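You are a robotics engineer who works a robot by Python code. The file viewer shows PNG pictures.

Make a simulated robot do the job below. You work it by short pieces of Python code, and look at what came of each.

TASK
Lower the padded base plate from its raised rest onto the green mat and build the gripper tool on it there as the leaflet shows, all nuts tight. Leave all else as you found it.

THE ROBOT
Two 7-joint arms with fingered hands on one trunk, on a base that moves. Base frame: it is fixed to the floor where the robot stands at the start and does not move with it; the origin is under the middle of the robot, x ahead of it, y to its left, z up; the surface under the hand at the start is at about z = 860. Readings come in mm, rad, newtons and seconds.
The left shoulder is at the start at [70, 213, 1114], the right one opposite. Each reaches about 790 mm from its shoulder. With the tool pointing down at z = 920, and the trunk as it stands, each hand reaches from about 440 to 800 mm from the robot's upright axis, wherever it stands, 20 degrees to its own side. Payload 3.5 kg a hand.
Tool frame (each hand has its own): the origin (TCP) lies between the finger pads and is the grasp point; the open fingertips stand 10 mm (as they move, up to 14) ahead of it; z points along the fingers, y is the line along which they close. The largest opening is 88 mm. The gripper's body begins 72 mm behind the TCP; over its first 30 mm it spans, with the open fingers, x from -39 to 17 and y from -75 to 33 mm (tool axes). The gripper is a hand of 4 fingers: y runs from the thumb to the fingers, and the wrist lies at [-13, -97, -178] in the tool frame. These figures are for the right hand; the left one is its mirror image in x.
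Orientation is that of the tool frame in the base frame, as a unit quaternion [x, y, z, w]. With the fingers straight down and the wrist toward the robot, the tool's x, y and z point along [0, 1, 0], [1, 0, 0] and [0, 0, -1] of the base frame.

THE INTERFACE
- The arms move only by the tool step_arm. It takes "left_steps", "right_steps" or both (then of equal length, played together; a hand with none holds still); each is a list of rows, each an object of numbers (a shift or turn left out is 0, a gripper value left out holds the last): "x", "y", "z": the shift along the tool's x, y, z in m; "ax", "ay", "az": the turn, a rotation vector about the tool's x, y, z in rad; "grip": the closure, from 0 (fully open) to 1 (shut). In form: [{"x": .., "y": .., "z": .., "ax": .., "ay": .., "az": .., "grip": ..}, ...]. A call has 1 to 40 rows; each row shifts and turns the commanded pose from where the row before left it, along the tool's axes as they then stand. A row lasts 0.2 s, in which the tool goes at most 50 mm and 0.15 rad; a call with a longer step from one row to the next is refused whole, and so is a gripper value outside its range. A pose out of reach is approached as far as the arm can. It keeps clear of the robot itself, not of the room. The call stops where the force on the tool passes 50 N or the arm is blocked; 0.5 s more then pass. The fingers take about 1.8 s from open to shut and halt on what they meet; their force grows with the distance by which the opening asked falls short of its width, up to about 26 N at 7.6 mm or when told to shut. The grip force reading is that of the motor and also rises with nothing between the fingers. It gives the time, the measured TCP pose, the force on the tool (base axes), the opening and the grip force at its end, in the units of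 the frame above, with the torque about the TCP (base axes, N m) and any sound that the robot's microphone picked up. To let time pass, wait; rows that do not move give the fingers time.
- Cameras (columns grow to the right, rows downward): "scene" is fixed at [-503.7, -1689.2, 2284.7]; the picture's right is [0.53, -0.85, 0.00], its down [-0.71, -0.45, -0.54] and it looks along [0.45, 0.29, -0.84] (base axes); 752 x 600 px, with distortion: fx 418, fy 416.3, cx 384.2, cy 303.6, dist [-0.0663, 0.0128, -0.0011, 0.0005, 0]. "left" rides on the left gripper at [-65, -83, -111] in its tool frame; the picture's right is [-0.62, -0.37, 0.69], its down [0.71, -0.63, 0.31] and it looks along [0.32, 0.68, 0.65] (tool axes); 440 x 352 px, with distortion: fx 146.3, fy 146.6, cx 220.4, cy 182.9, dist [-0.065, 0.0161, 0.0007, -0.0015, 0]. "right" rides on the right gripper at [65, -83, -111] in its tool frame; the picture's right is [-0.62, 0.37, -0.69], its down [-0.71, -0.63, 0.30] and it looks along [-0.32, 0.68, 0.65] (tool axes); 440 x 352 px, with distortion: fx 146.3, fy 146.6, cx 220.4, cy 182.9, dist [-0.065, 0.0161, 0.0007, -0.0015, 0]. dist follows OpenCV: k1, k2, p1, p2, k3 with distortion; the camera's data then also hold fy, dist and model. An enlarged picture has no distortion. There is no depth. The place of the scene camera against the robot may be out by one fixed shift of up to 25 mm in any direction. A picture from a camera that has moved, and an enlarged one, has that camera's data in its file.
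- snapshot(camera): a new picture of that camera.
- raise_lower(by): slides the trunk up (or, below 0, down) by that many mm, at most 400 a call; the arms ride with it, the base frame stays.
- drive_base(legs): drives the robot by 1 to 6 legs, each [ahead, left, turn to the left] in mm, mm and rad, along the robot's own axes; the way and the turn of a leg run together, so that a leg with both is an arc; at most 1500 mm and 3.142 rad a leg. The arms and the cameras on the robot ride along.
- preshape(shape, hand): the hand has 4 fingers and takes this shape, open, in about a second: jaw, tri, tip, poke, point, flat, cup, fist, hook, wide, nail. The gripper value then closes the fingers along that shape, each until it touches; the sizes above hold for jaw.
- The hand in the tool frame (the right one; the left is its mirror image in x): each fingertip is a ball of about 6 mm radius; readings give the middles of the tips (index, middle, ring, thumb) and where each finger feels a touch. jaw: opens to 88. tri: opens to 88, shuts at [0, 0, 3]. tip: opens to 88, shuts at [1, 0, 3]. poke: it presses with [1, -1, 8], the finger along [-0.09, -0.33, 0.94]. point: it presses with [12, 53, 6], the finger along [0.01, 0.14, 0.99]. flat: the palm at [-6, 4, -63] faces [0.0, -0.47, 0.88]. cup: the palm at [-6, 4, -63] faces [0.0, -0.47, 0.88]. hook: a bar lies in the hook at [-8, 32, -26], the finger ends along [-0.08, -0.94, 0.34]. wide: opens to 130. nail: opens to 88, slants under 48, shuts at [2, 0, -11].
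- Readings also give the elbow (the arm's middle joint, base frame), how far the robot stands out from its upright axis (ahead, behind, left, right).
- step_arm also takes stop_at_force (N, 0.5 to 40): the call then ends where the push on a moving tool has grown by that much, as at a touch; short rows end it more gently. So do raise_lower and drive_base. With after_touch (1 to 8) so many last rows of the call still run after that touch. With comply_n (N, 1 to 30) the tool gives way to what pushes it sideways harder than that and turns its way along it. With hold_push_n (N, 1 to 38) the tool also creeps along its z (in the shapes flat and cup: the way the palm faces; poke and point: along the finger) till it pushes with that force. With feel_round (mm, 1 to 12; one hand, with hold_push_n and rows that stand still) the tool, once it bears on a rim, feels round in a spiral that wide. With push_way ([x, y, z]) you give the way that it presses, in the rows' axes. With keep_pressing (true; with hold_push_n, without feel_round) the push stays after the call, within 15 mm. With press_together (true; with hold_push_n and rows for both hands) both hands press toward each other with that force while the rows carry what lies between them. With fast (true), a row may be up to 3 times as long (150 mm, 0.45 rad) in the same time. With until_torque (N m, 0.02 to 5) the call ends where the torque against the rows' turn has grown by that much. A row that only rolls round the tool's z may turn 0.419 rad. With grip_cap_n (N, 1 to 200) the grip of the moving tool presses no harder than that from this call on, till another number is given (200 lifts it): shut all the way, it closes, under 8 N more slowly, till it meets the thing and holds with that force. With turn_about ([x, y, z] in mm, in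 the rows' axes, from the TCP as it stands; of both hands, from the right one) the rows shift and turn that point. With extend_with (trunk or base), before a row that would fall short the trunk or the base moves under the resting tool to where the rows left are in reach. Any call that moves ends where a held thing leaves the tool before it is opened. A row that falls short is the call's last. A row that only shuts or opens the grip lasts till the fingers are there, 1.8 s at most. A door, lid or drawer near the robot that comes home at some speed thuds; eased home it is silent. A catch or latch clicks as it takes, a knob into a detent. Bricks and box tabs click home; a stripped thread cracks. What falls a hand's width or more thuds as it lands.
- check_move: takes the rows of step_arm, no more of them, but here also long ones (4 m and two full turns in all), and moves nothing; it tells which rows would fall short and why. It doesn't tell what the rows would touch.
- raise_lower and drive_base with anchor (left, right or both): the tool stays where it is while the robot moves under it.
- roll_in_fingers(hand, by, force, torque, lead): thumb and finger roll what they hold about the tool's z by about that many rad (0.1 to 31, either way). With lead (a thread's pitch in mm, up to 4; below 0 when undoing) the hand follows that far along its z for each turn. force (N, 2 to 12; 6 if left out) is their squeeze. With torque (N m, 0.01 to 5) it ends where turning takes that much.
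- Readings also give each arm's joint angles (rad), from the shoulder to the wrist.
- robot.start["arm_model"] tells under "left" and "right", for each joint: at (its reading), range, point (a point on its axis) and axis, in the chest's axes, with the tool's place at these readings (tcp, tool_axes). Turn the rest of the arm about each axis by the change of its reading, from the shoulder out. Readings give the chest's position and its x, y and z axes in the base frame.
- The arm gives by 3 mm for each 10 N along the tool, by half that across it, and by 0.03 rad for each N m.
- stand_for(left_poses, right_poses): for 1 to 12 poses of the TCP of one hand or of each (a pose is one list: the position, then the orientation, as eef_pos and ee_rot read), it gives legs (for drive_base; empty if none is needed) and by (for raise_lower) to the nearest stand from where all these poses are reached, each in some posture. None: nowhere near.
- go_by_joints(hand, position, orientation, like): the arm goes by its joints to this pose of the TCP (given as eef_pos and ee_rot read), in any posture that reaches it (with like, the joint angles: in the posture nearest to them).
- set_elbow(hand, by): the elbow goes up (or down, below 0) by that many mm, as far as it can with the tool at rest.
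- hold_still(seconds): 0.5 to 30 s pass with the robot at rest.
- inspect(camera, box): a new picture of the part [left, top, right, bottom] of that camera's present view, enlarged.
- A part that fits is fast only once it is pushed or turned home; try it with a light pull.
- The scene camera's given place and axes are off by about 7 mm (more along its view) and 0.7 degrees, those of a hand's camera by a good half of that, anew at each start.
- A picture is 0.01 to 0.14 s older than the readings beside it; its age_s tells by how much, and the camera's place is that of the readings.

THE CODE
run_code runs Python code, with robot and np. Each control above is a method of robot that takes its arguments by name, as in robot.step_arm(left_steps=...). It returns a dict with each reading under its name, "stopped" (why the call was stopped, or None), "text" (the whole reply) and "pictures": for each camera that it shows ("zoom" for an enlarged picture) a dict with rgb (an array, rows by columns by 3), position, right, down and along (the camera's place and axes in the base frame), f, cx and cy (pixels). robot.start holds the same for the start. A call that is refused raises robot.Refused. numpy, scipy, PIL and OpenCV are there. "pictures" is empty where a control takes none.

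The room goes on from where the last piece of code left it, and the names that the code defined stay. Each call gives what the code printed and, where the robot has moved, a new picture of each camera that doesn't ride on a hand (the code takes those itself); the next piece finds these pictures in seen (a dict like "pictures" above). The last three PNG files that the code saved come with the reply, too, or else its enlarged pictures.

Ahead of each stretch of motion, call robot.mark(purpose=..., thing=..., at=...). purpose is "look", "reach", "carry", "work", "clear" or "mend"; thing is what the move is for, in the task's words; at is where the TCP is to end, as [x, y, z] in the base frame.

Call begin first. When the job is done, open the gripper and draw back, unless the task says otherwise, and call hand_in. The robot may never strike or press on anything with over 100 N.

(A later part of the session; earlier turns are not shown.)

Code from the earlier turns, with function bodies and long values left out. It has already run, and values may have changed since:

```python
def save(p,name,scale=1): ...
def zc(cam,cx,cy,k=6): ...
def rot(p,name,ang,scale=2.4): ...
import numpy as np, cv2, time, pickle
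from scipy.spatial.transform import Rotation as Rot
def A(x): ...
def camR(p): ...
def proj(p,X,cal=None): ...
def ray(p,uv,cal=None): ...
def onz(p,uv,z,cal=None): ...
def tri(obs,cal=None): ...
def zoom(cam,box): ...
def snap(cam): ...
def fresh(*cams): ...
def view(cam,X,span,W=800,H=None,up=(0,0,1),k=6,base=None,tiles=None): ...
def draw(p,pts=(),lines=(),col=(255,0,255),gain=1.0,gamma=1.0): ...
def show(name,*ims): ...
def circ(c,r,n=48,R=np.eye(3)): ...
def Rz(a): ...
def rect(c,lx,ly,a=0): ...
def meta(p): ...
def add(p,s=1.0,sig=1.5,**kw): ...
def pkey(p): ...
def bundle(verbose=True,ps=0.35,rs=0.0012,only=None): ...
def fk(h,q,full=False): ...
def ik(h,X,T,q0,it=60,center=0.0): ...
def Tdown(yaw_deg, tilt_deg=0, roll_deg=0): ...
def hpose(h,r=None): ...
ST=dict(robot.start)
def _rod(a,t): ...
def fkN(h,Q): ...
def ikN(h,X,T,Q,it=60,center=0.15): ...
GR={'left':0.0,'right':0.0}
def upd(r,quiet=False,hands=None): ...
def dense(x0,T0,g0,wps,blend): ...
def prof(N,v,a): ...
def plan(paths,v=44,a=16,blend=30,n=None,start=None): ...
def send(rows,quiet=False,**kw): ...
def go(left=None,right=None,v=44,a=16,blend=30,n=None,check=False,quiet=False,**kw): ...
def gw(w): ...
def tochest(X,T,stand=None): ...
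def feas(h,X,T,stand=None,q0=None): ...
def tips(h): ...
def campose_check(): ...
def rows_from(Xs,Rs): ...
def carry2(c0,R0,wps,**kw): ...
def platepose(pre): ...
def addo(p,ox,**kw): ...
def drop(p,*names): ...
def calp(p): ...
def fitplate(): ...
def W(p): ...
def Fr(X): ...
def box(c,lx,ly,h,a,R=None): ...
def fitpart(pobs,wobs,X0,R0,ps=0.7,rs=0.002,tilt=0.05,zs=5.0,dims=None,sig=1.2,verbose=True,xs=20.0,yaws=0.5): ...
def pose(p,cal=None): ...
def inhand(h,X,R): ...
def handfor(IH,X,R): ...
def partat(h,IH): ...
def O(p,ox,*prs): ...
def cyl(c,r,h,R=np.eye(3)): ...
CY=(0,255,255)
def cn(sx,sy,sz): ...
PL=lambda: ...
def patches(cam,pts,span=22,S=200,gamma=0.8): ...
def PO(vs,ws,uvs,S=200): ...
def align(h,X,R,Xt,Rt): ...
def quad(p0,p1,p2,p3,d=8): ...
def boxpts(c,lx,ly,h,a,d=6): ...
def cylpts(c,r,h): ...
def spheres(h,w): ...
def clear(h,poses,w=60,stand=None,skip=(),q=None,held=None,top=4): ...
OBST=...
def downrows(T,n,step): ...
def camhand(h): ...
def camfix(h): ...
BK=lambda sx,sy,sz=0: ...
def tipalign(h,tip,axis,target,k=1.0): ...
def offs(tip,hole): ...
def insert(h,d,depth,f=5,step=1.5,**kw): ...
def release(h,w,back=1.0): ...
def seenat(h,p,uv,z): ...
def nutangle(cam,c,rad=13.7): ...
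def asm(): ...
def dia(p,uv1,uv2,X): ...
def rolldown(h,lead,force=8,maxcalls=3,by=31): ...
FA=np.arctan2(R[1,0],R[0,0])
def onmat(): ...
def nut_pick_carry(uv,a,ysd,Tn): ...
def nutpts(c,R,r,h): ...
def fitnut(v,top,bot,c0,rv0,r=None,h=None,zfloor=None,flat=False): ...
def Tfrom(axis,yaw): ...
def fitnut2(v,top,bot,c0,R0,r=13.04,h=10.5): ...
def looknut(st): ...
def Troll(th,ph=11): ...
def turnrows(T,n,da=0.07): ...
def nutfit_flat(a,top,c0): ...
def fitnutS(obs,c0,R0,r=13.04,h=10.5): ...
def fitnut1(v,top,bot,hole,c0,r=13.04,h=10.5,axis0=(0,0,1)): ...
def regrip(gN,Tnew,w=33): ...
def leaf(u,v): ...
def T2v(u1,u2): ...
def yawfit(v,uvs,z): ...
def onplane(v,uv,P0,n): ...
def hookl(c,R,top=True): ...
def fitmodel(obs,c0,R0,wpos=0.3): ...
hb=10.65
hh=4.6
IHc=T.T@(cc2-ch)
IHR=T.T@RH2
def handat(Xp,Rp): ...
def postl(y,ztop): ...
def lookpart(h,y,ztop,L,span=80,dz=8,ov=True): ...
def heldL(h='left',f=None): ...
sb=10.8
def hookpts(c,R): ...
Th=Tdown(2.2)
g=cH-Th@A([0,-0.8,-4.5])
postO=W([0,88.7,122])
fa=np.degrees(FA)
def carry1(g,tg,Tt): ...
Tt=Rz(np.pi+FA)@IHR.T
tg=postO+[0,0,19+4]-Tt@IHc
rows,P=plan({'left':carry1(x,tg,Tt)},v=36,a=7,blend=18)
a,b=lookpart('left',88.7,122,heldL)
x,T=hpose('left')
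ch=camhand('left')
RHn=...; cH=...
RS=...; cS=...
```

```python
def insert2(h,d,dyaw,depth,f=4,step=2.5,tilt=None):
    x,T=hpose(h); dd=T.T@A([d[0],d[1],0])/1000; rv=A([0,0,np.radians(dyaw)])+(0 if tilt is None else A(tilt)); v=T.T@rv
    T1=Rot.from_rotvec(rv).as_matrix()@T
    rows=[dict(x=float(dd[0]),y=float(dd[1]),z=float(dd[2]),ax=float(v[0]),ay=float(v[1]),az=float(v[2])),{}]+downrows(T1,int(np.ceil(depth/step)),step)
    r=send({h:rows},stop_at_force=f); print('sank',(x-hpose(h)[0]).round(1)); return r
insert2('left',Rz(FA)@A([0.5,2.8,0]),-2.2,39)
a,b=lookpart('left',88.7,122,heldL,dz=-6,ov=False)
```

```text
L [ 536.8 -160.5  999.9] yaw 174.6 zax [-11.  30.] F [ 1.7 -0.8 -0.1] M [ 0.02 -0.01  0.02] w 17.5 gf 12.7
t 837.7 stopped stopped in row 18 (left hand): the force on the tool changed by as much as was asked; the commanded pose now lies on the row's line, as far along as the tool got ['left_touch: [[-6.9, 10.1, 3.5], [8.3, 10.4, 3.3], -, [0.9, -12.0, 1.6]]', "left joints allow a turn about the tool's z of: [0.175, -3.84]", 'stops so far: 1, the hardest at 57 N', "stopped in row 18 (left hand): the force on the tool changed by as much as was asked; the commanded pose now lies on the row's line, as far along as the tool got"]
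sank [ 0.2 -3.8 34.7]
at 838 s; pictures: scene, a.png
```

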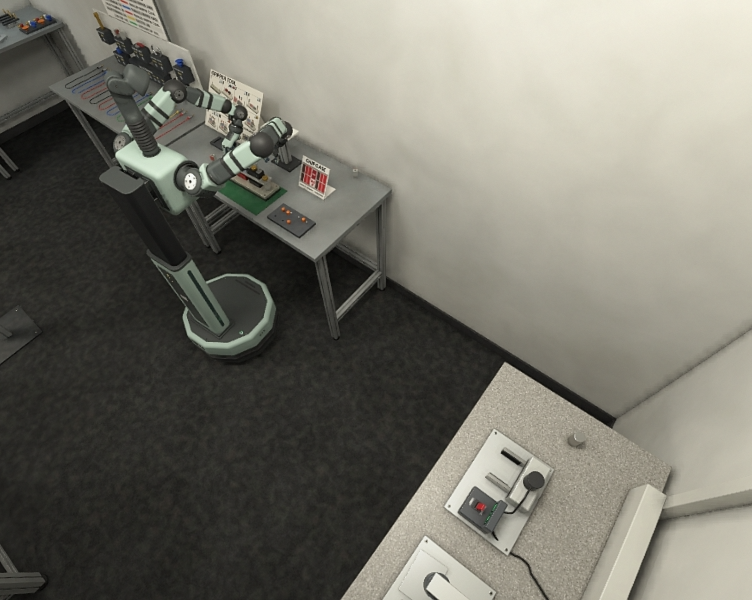

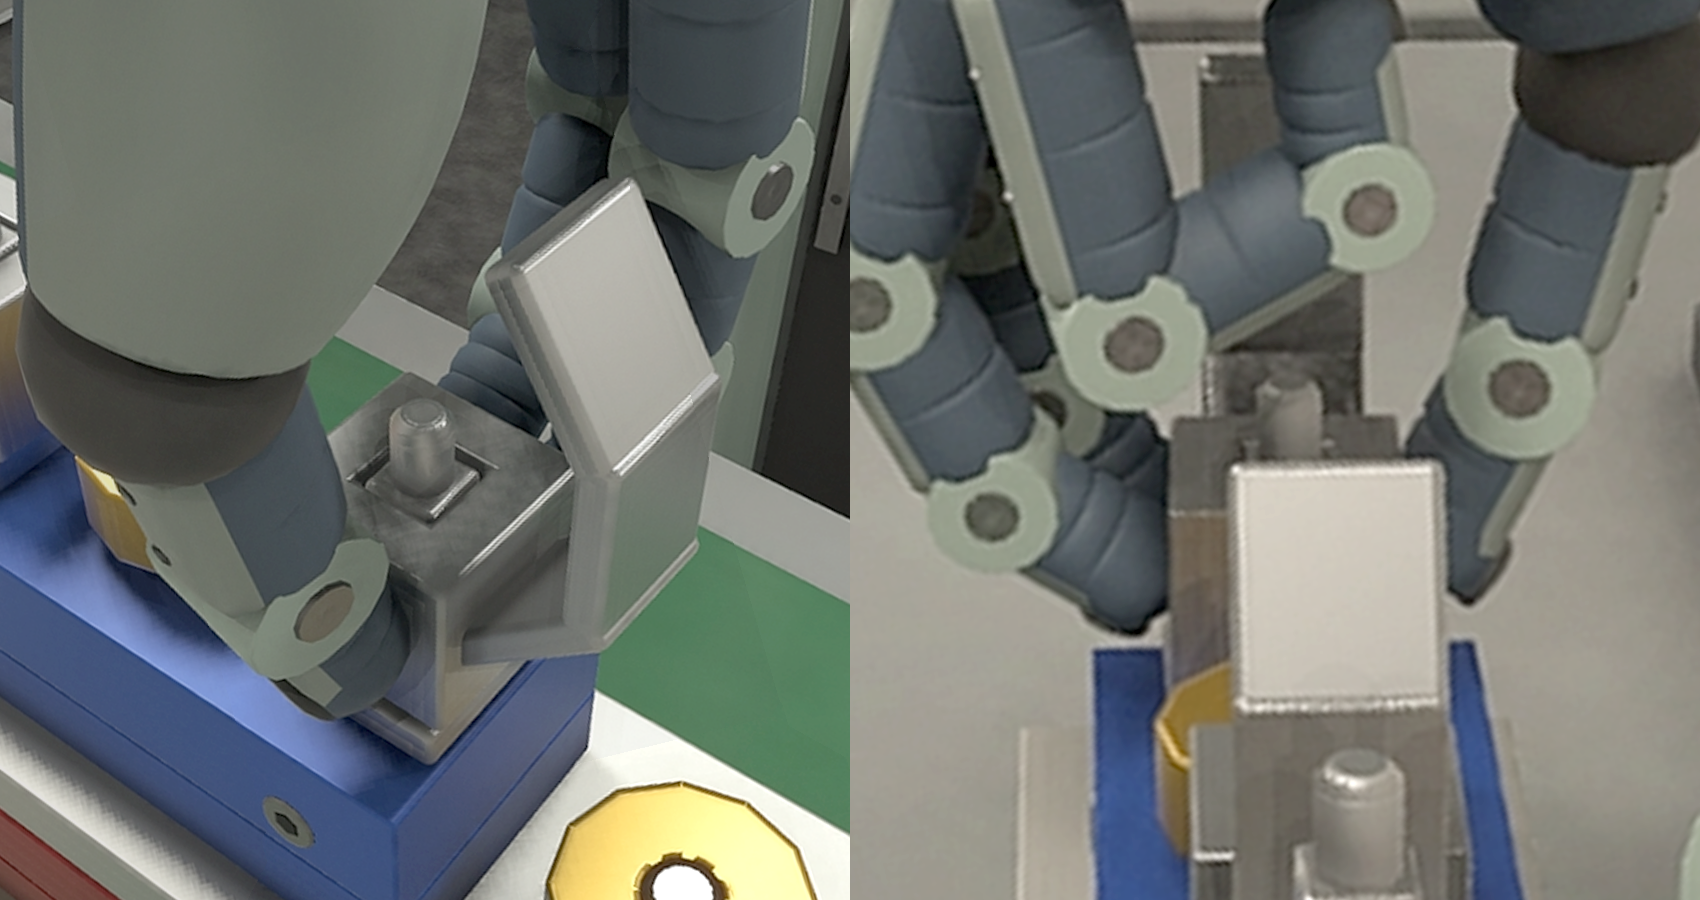

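```python
robot.mark(purpose='clear',thing='curved finger',at=[float(v) for v in hpose('left')[0]+[0,0,55]])
release('left',36,back=0.5)
OBST['hookO']=hookpts(W([0.5,88.7,113.7]),Rz(FA+np.pi))
x,T=hpose('left'); P1=A([555.5,39.2,904.6]); Tp=Tdown(-80)
robot.mark(purpose='reach',thing='padded finger',at=[float(v) for v in P1+[0,0,-5]])
LP=[(x+[0,-1,40],T),(x+[2,10,72],Tdown(-178)),([548,-70,1062],Tdown(-135)),(P1+[0,-8,80],Tp,gw(44)),(P1+[0,0,38],Tp,gw(50))]
rows,P=plan({'left':LP},v=42,a=11,blend=18); clear('left',P['left'],38,skip=('pad1',)); print(len(rows['left']))
print(robot.check_move(left_steps=rows['left'])['text'][:300])
send(rows); upd(robot.preshape(shape='tip',hand='left'),True); GR['left']=0.0
def padl(c,R):
    # part frame: pad on -x side
    return box(c,17.2,21.5,43,0,R)+[c+rect([0,0,0],9.7,9.7)@R.T]+box(c+R@A([-10.2,0,-2]),3.2,20,22,0,R)
fresh('left'); a=view('left',P1+[0,0,-12],80,900,900); RP1=Rz(np.radians(10))
show('a.png',draw(a,[],padl(P1,RP1),col=CY,gamma=0.8))
```

```text
released left 36.7 None [0.3, -0.4, 0.4]
left rows 21 joint margin 0.19 [('hookO', (7, 'thumb', 1)), ('blue', (10, 'thumb', 0)), ('hookI', (29, 'finger', 1)), ('sL', (32, 'finger', 0))]
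21
every row is in reach
left fingertips at the last pose, as now bent (base frame): [[554.0, 13.0, 939.0], [568.0, 16.0, 939.0], [576.0, 48.0, 989.0], [552.0, 63.0, 940.0]]
L [555.9  39.3 942.2] yaw -80.0 zax [-2. -0.] F [-0.4 -0.1  0.3] M [ 0.01  0.02 -0.02] w 49.4 gf 0.0
t 844.4 stopped None ["left joints allow a turn about the tool's z of: [2.269, -5.411]", 'stops so far: 1, the hardest at 57 N']
at 846 s; pictures: scene, a.png
```

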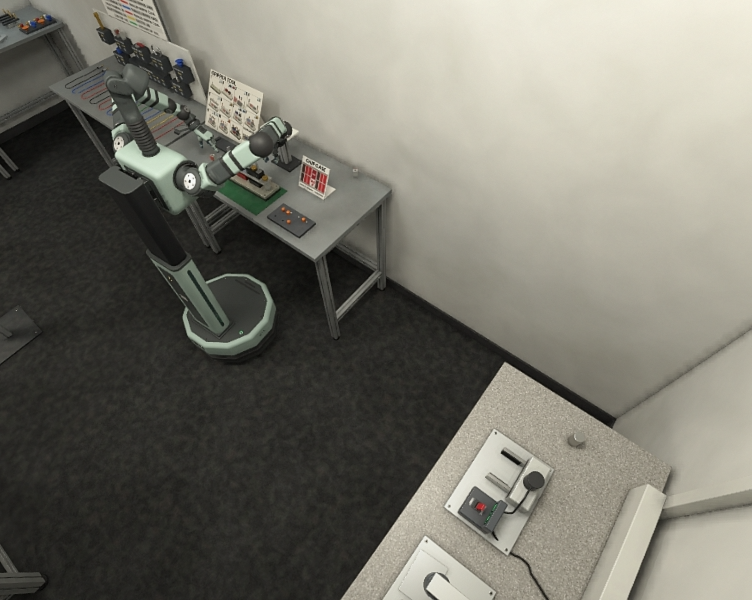

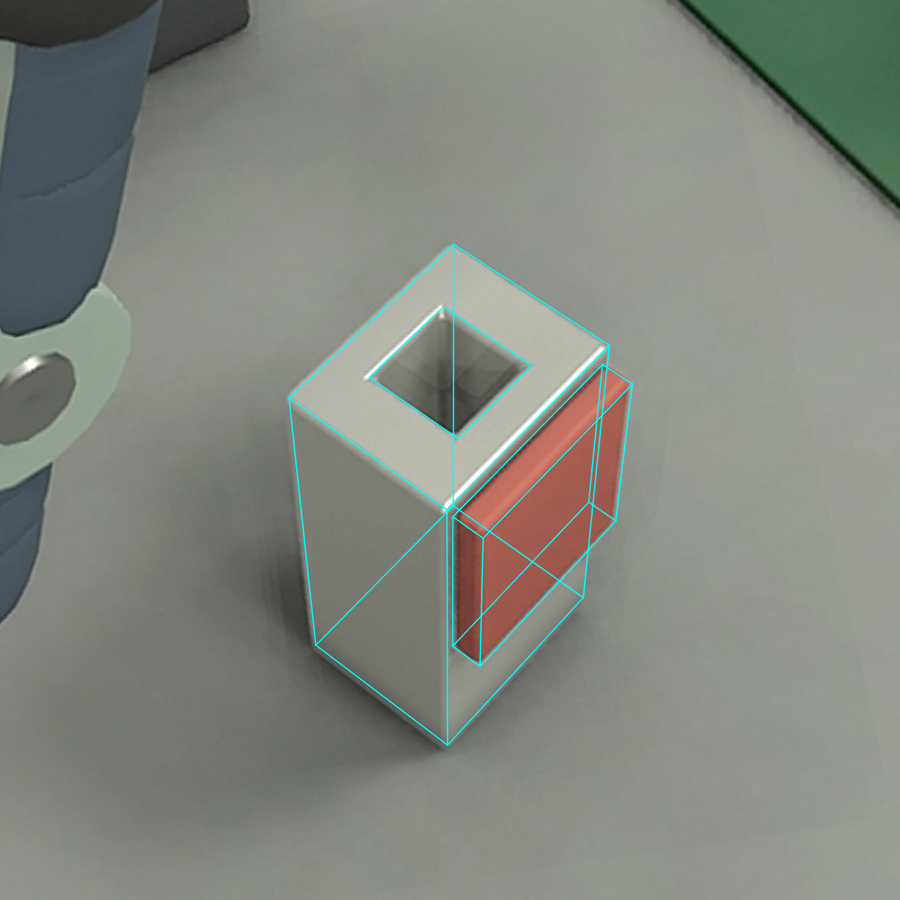

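```python
cP=seenat('left',a,(450,371),904.6)
IHc=A([0.6,-0.8,-6.0]); g=cP-Tp@IHc
rows,_=plan({'left':[(g+[0,0,20],Tp,gw(50)),(g+[0,0,8],Tp,gw(37)),(g,Tp,gw(32))]},v=7,a=4,blend=4); rows['left']+=[{'grip':1.0},{}]
send(rows,grip_cap_n=10); print(ST['left_fingertips'])
assert ST['stopped'] is None and 12<ST['left_grip_width']<25
x,T=hpose('left'); IHR=T.T@RP1; OBST.pop('pad1',None)
postP=W([0,-26.7,145.6]); tg,Tt=handat(postP+[0,0,43+4],Rz(FA+np.pi/2)); print(tg,Tt)
robot.mark(purpose='carry',thing='padded finger',at=[float(v) for v in W([0,-26.7,131.6])])
LP=[(x+[0,0,45],T),([535,-15,1040],Tdown(-55)),([497,-150,1100],Tdown(-18)),(tg+[-8,14,22],Tt),(tg+[0,0,10],Tt),(tg,Tt)]
rows,P=plan({'left':LP},v=34,a=7,blend=18); clear('left',P['left'],24,held=cylpts([0,0,37],14,43)); print(len(rows['left']))
send(rows); print(ST['left_fingertips'])
a,b=lookpart('left',-26.7,145.6,lambda:heldL('left',padl),span=110,dz=4)
```

```text
seen [557.07  40.06 904.67] camfix [1.54 0.88 0.15]
L [557.1  37.9 898.3] yaw -80.0 zax [-2. -0.] F [0.1 0.7 0.6] M [-0.03  0.   -0.03] w 17.5 gf 9.9
t 848.9 stopped None ['left_mean force: [-0.21, -0.01, 0.19]', 'left_touch: [[-0.2, 8.9, 2.6], -, -, [-0.5, -12.7, 2.3]]', 'right_mean force: [0.19, 0.05, 0.17]', "left joints allow a turn about the tool's z of: [2.269, -5.585]", 'stops so far: 1, the hardest at 57 N']
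[[-0.1, 13.0, 3.4], [6.2, -3.1, -42.7], [21.1, -6.3, -48.9], [-0.2, -16.6, 2.5]]
[ 530.02 -279.87 1078.4 ] [[ 0.07  1.   -0.  ]
 [ 1.   -0.07 -0.  ]
 [-0.   -0.   -1.  ]]
left rows 21 joint margin 0.09 [('blackb', (4, 'held', 21)), ('hookI', (22, 'held', 17)), ('hookO', (26, 'held', 13)), ('blue', (45, 'held', 21))]
21
L [ 528.2 -281.7 1079.7] yaw -4.1 zax [11. -6.] F [-0.1 -0.1  4.4] M [-0.02 -0.01  0.  ] w 14.5 gf 9.7
t 853.6 stopped None ['left_touch: [[0.4, 9.6, 3.2], -, -, [-0.2, -12.3, 1.5]]', "left joints allow a turn about the tool's z of: [3.316, -0.175]", 'stops so far: 1, the hardest at 57 N']
[[-0.4, 10.6, 3.2], [6.4, -2.1, -49.8], [20.8, -3.7, -54.5], [0.3, -15.3, 2.3]]
at 854 s; pictures: scene, a.png
```

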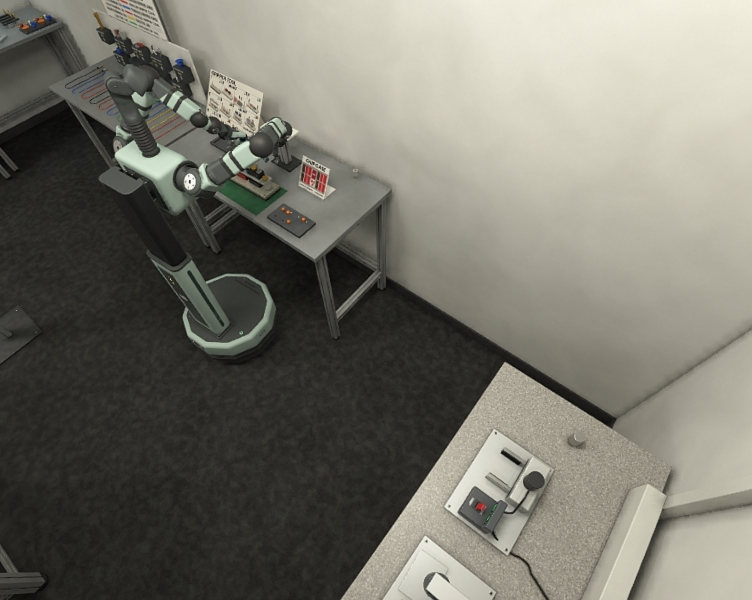

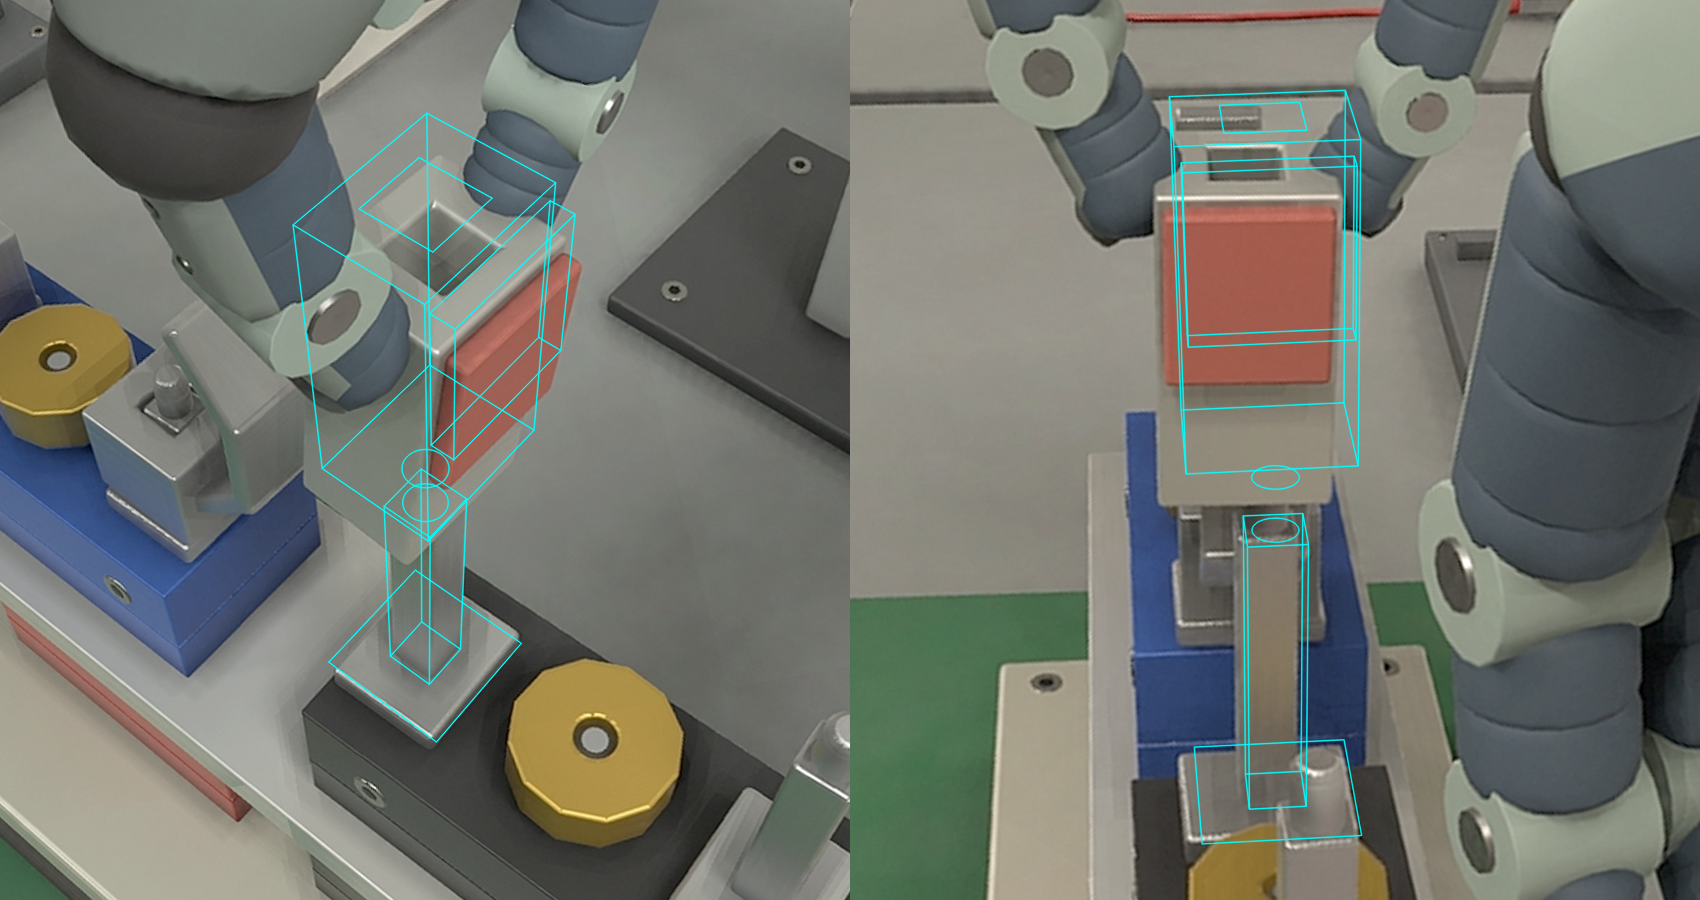

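```python
x,T=hpose('left'); ch=camhand('left'); px,py,ph=8.6,10.75,4.85
cH,RHn=fitmodel([(a,[((px,-py,0),(438,156)),((-px,-py,0),(566,236)),((-px,py,0),(439,357)),((ph,-ph,0),(436,199)),((-ph,-ph,0),(504,247)),((-ph,ph,0),(441,299)),((ph,ph,0),(372,252)),((-px,py,-43),(411,566)),((px,py,-43),(303,487))]),
  (b,[((-px,py,0),(305,198)),((-px,-py,0),(491,196)),((-px,py,-43),(311,506)),((-px,-py,-43),(481,503)),((-ph,ph,0),(358,182)),((-ph,-ph,0),(437,181)),((ph,ph,0),(355,147)),((ph,-ph,0),(434,146))])],ch+T@IHc,T@IHR,wpos=0.02)
cS,RS=fitmodel([(a,[((-sb,sb,0),(334,667)),((-sb,-sb,0),(433,740)),((sb,-sb,0),(521,635))]),(b,[((-sb,sb,0),(328,755)),((-4,-4,43),(391,541)),((4,-4,43),(449,540)),((-4,-4,0),(395,808)),((4,-4,0),(447,806))])],W([0,-26.7,94.6]),Rz(FA),wpos=0.02)
print('top',Fr(cH),'bottom',Fr(cH-RHn[:,2]*43),'axis',RHn[:,2],'yaw',np.degrees(np.arctan2(RHn[1,0],RHn[0,0]))-90,'slide',Fr(cS),'tip',Fr(cS+RS[:,2]*51),np.degrees(np.arctan2(RS[1,0],RS[0,0])),camfix('left'),camfix('right'))
print('in tool',T.T@(cH-ch))
v1=view('left',W([0,-26.7,146]),45,800,800); v2=view('right',W([0,-26.7,146]),45,800,800)
show('a.png',draw(v1,[],[],gamma=0.7),draw(v2,[],[],gamma=0.7))
```

```text
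rms 3.9 shift [-1.85 -2.79 -4.21] rot [ 5.05  0.97 -1.01]
rms 3.6 shift [-0.9  -0.13  0.25] rot [-1.53 -0.2   3.37]
top [ -3.32 -30.97 191.2 ] bottom [ -3.76 -27.38 148.35] axis [ 0.   -0.08  1.  ] yaw -5.181284206650844 slide [ -0.89 -26.89  94.85] tip [ -1.19 -25.56 145.83] -0.35813436900140944 [-0.14 -0.54 -1.53] [ 1.96  0.39 -0.16]
in tool [-2.29 -2.49 -1.79]
at 854 s; pictures: a.png
```

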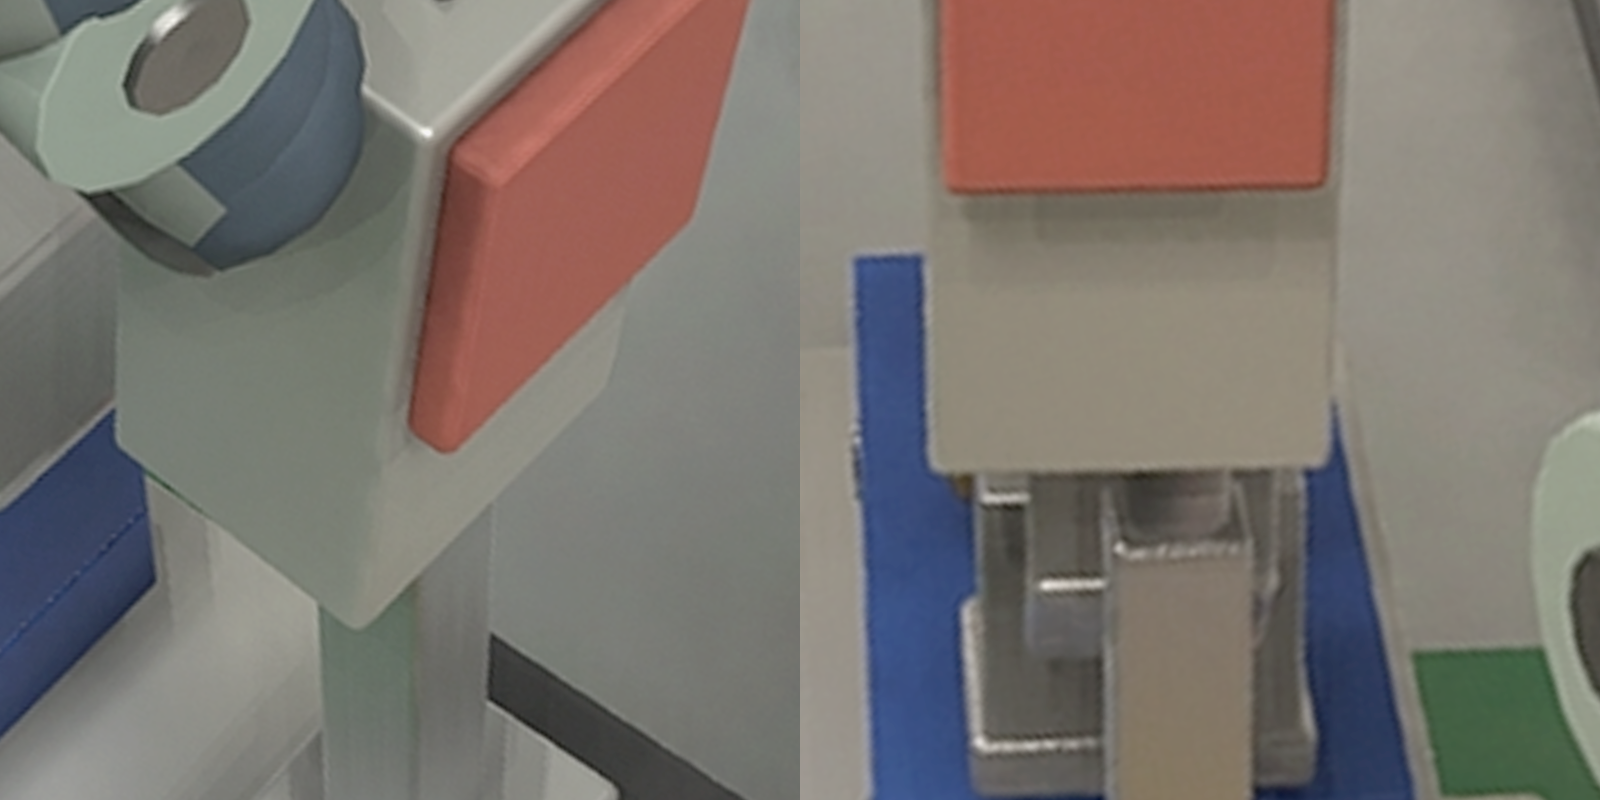

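```python
cf=camfix('left'); bot=cH-RHn[:,2]*43+cf
tgt=bot+Rz(FA)@A([3.2,0.7,1.5])
xn,Tn_=tipalign('left',bot,RHn[:,2],tgt); Tn_=Rz(np.radians(1.2))@Tn_; print(xn-x)
r1,_=plan({'left':[(x+[0,0,1.5],T),(xn,Tn_)]},v=6,a=8,blend=1,n=3); print(len(r1['left']))
send(r1); print(ST['left_fingertips'])
fresh('left','right'); v1=view('left',W([0,-26.7,160]),80,850,900); v2=view('right',W([0,-26.7,160]),80,850,900)
show('a.png',draw(v1,[],[],gamma=0.7),draw(v2,[],[],gamma=0.7))
```

```text
[3.04 3.94 1.5 ]
6
L [ 531.2 -276.1 1079.5] yaw -2.7 zax [ 16. -87.] F [-1.1 -0.4 -0.4] M [0.   0.01 0.01] w 12.4 gf 10.2
t 855.9 stopped None ['left_touch: [[-1.4, 9.7, 2.9], -, -, [-0.4, -12.3, 2.1]]', "left joints allow a turn about the tool's z of: [3.491, -0.349]", 'stops so far: 1, the hardest at 57 N']
[[-1.3, 10.0, 2.9], [6.4, -2.1, -49.8], [20.8, -3.7, -54.5], [-0.4, -12.8, 2.5]]
at 856 s; pictures: scene, a.png
```

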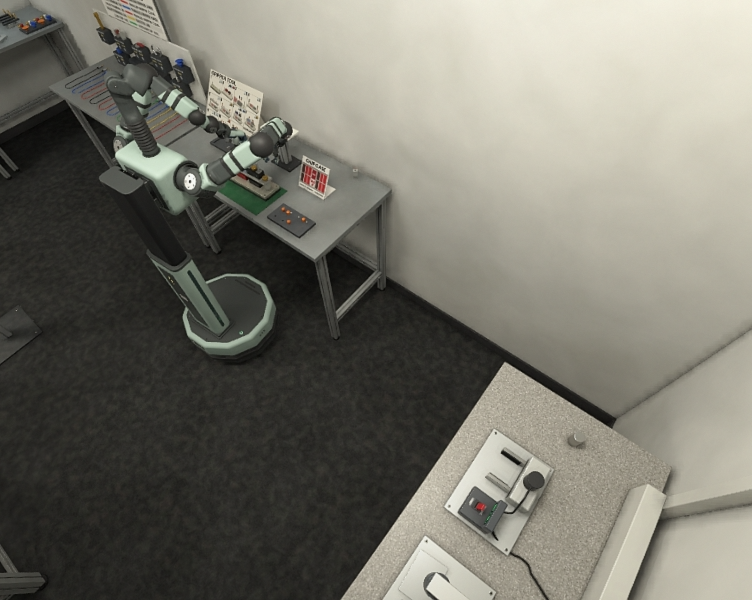

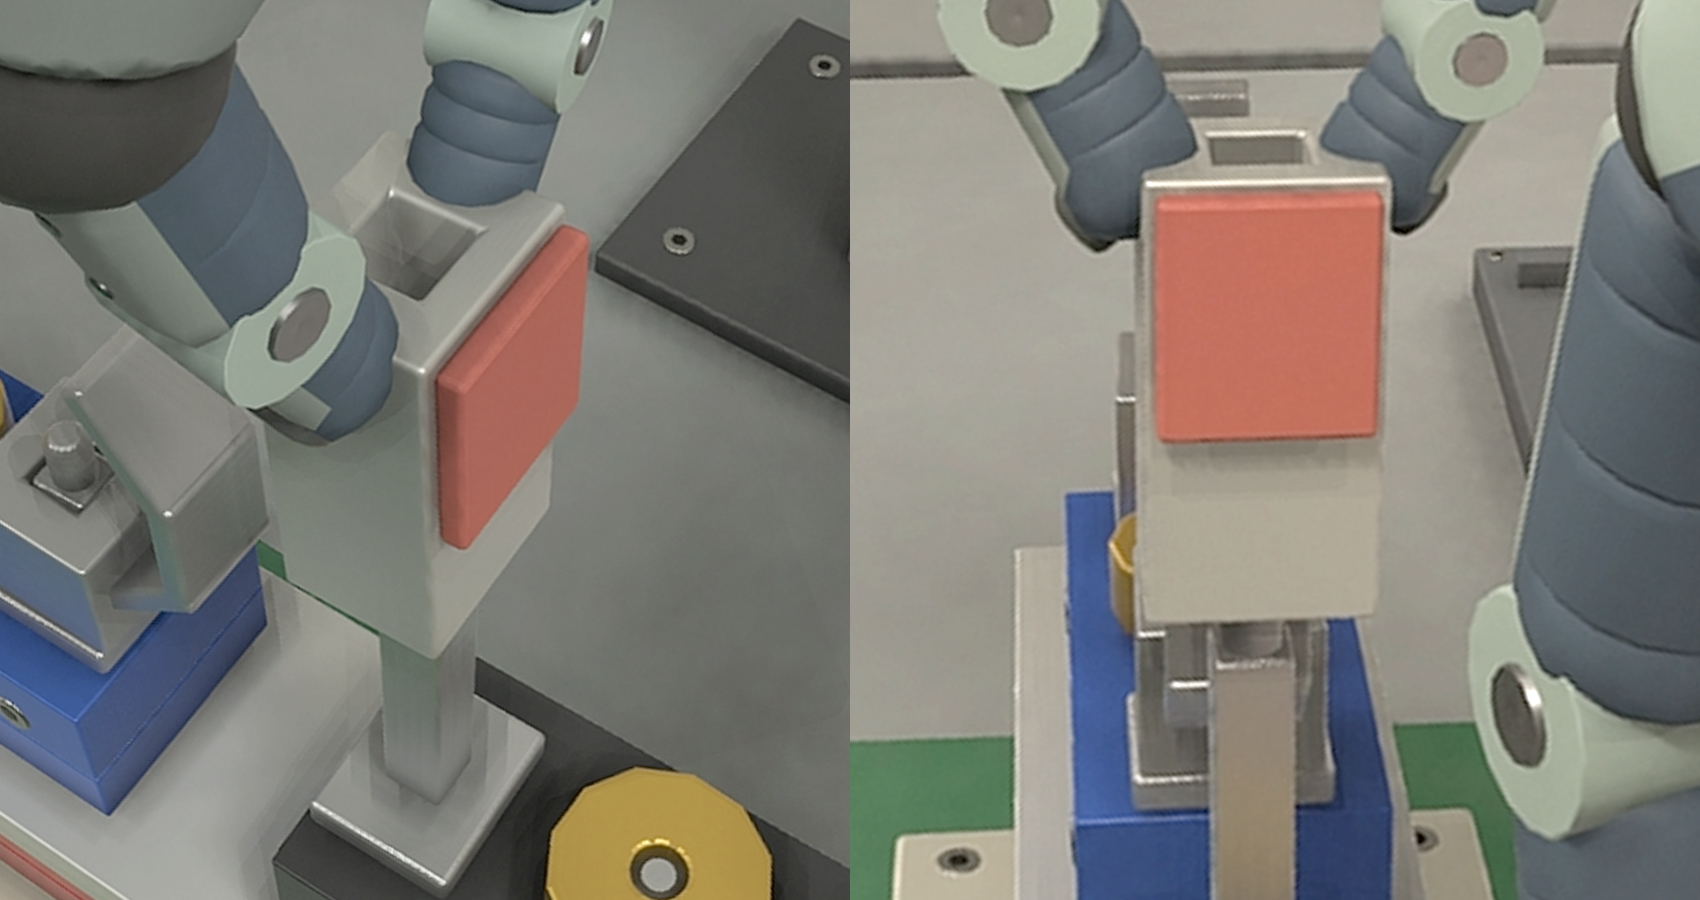

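```python
x,T=hpose('left'); rows=[]
for i in range(19):
    dw=A([0,-0.3 if 1<=i<7 else 0,-3.0]); dd=T.T@dw/1000; rows.append(dict(x=float(dd[0]),y=float(dd[1]),z=float(dd[2])))
send({'left':rows},stop_at_force=4); print(x-hpose('left')[0],ST['left_fingertips'])
fresh('left','right'); v1=view('left',W([0,-26.7,125]),90,850,900); v2=view('right',W([0,-26.7,125]),90,850,900)
show('a.png',draw(v1,[],[],gamma=0.7),draw(v2,[],[],gamma=0.7))
```

```text
L [ 531.9 -277.1 1029. ] yaw -2.7 zax [ 16. -87.] F [ 0.4 -1.8  1.1] M [ 0.01  0.01 -0.01] w 12.5 gf 10.1
t 860.2 stopped stopped in row 19 (left hand): the force on the tool changed by as much as was asked; the commanded pose now lies on the row's line, as far along as the tool got ['left_touch: [[-1.7, 8.7, 3.2], -, -, [-0.8, -13.5, 1.6]]', "left joints allow a turn about the tool's z of: [3.316, -0.175]", 'stops so far: 1, the hardest at 57 N', "stopped in row 19 (left hand): the force on the tool changed by as much as was asked; the commanded pose now lies on the row's line, as far along as the tool got"]
[-0.7  1.  50.5] [[-1.1, 8.5, 3.1], [6.4, -2.1, -49.8], [20.8, -3.7, -54.5], [-1.2, -13.3, 2.0]]
at 860 s; pictures: scene, a.png
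```

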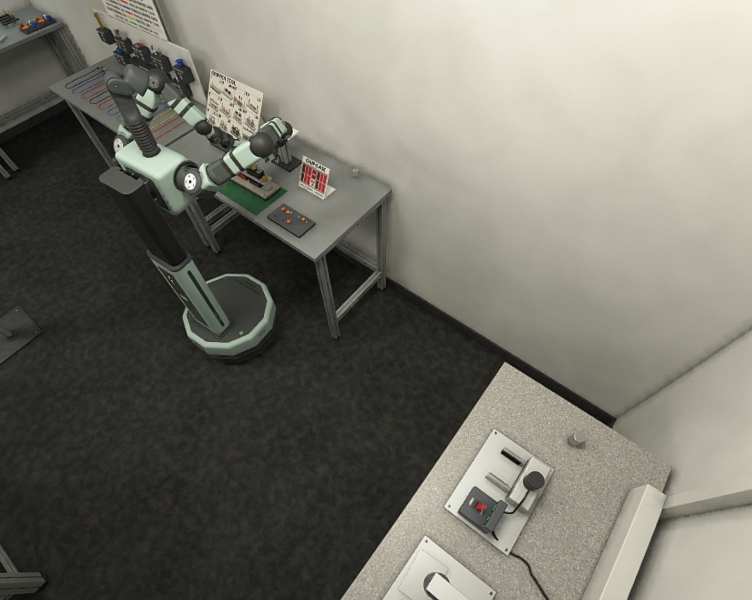

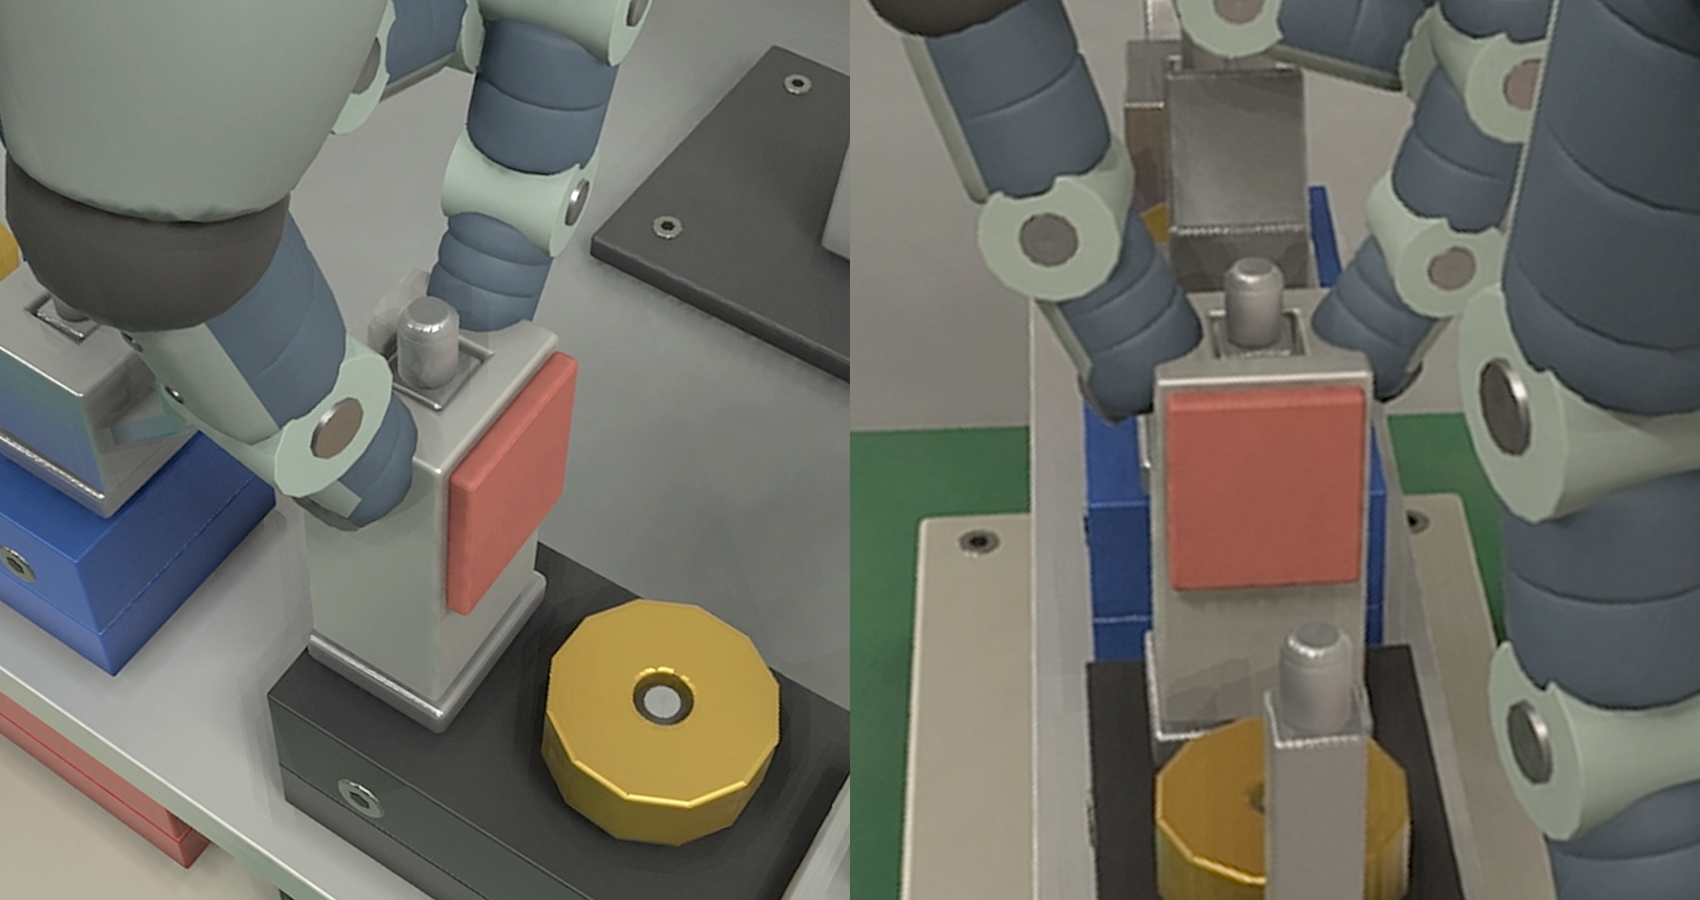

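```python
def padpts(c,R): return c+A([[sx,sy,z_] for sx in(-11.8,0,8.6) for sy in(-10.75,0,10.75) for z_ in(0,-10,-20,-30,-43)])@R.T
OBST['padI']=padpts(W([-0.3,-26.7,137.6]),Rz(FA+np.pi/2))
print(OBST['wall'].min(0),OBST['wall'].max(0)); print(OBST['card'].min(0),OBST['card'].max(0))
P2=A([849,-665,904.6])
fresh('right','scene')
v1=view('scene',P2+[0,0,-15],200,800,800); v2=view('right',P2+[0,0,-15],200,800,800)
show('a.png',draw(v1,[P2],[],col=CY),draw(v2,[P2],[],col=CY))
import inspect as _i
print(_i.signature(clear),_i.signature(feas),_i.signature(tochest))
sB=(190,-385,0)
for k in ('sB','STB','standB'): print(k,globals().get(k))
```

```text
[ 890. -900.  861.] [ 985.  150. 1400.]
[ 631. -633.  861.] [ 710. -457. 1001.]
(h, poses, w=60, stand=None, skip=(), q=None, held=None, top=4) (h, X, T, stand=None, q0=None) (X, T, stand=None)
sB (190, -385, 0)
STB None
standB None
at 860 s; pictures: a.png
```

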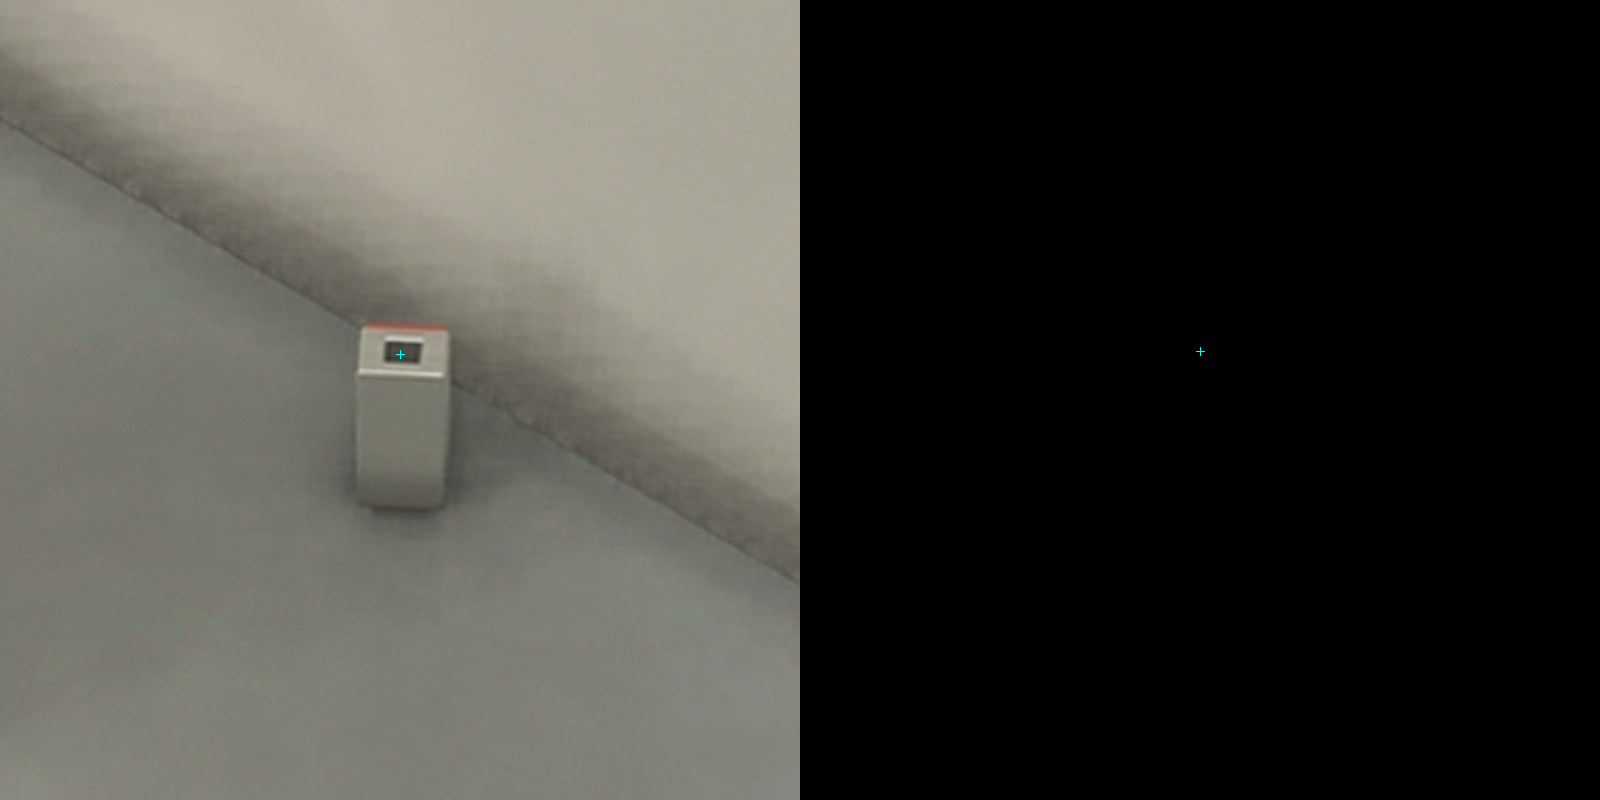

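```python
print(onz(v1,(0,118),861.7),onz(v1,(800,583),861.7))
yawfit(v1,[(358,376),(447,377),(449,330),(362,329)],904.6)
T58=Tdown(-58); q=Rot.from_matrix(T58).as_quat().tolist()
print(robot.stand_for(right_poses=[[849,-665,897]+q,[849,-665,960]+q,[830,-650,1060]+q])['text'])
print(tochest(A([500,0,900]),np.eye(3))[0])
for sd in [(98.4,-227,0),(190,-227,0),(190,-290,0),(190,-385,0),(210,-227,0)]:
    try: print(sd,feas('right',P2+[0,0,-7],T58,stand=sd))
    except Exception as e: print(sd,repr(e))
```

```text
[ 904.63 -489.3   861.7 ] [ 879.3  -766.97  861.7 ]
[ 849.8 -665.6  904.6] sides [22.1, 18.4, 21.7, 18.5] ang [ -53.7   35.5  126.2 -145.6] mean 35.6
legs: [[225.0, 0.0, 0.0]]
by: 0.0
[ 397.14  228.98 -320.52]
(98.4, -227, 0) err 51 margin 0.33 q [ 1.66  0.15 -0.54  0.36  0.01 -0.84  0.92] elbow [ 460. -498. 1118.]
(190, -227, 0) err 0 margin 0.62 q [ 1.94  0.22 -0.01  0.88  0.58 -0.48  0.36] elbow [ 540. -504. 1192.]
(190, -290, 0) err 0 margin 0.54 q [ 1.98  0.13  0.09  0.98  0.7  -0.43  0.41] elbow [ 541. -538. 1205.]
(190, -385, 0) err 0 margin 0.44 q [ 1.93  0.05  0.41  0.91  1.03 -0.34  0.32] elbow [ 547. -598. 1194.]
(210, -227, 0) err 0 margin 0.65 q [ 2.03  0.25  0.    1.06  0.59 -0.38  0.37] elbow [ 550. -511. 1216.]
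at 860 s; pictures: scene
```

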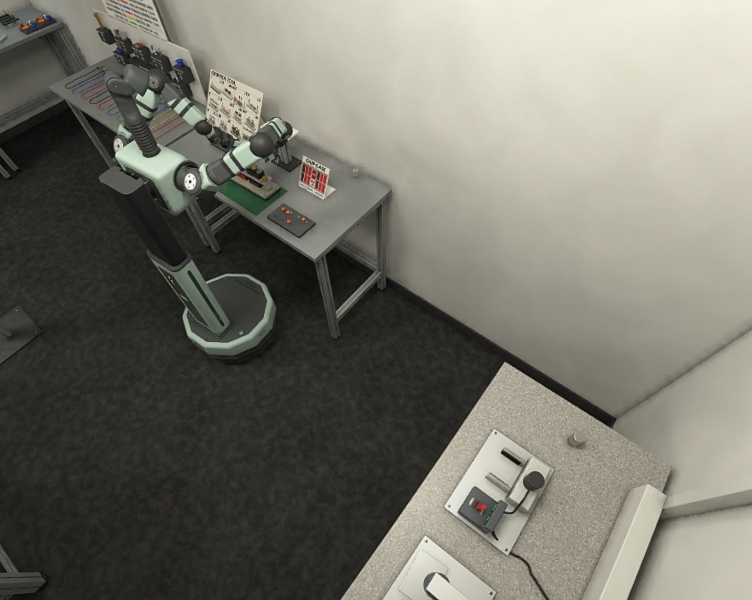

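```python
fresh('scene')
v1=view('scene',A([870,-1050,40]),500,1100,800); v2=view('scene',A([880,-830,860]),220,700,800)
def wl(y,off): return 888.6+off+(y+665)*0.091
L=[A([[wl(y,o),y,z] for y in(-1300,-800)]) for o in(0,22) for z in(0,)]
show('a.png',draw(v1,[],L,col=CY,gamma=0.5),draw(v2,[],[],col=CY))
```

```text
at 860 s; pictures: a.png
```

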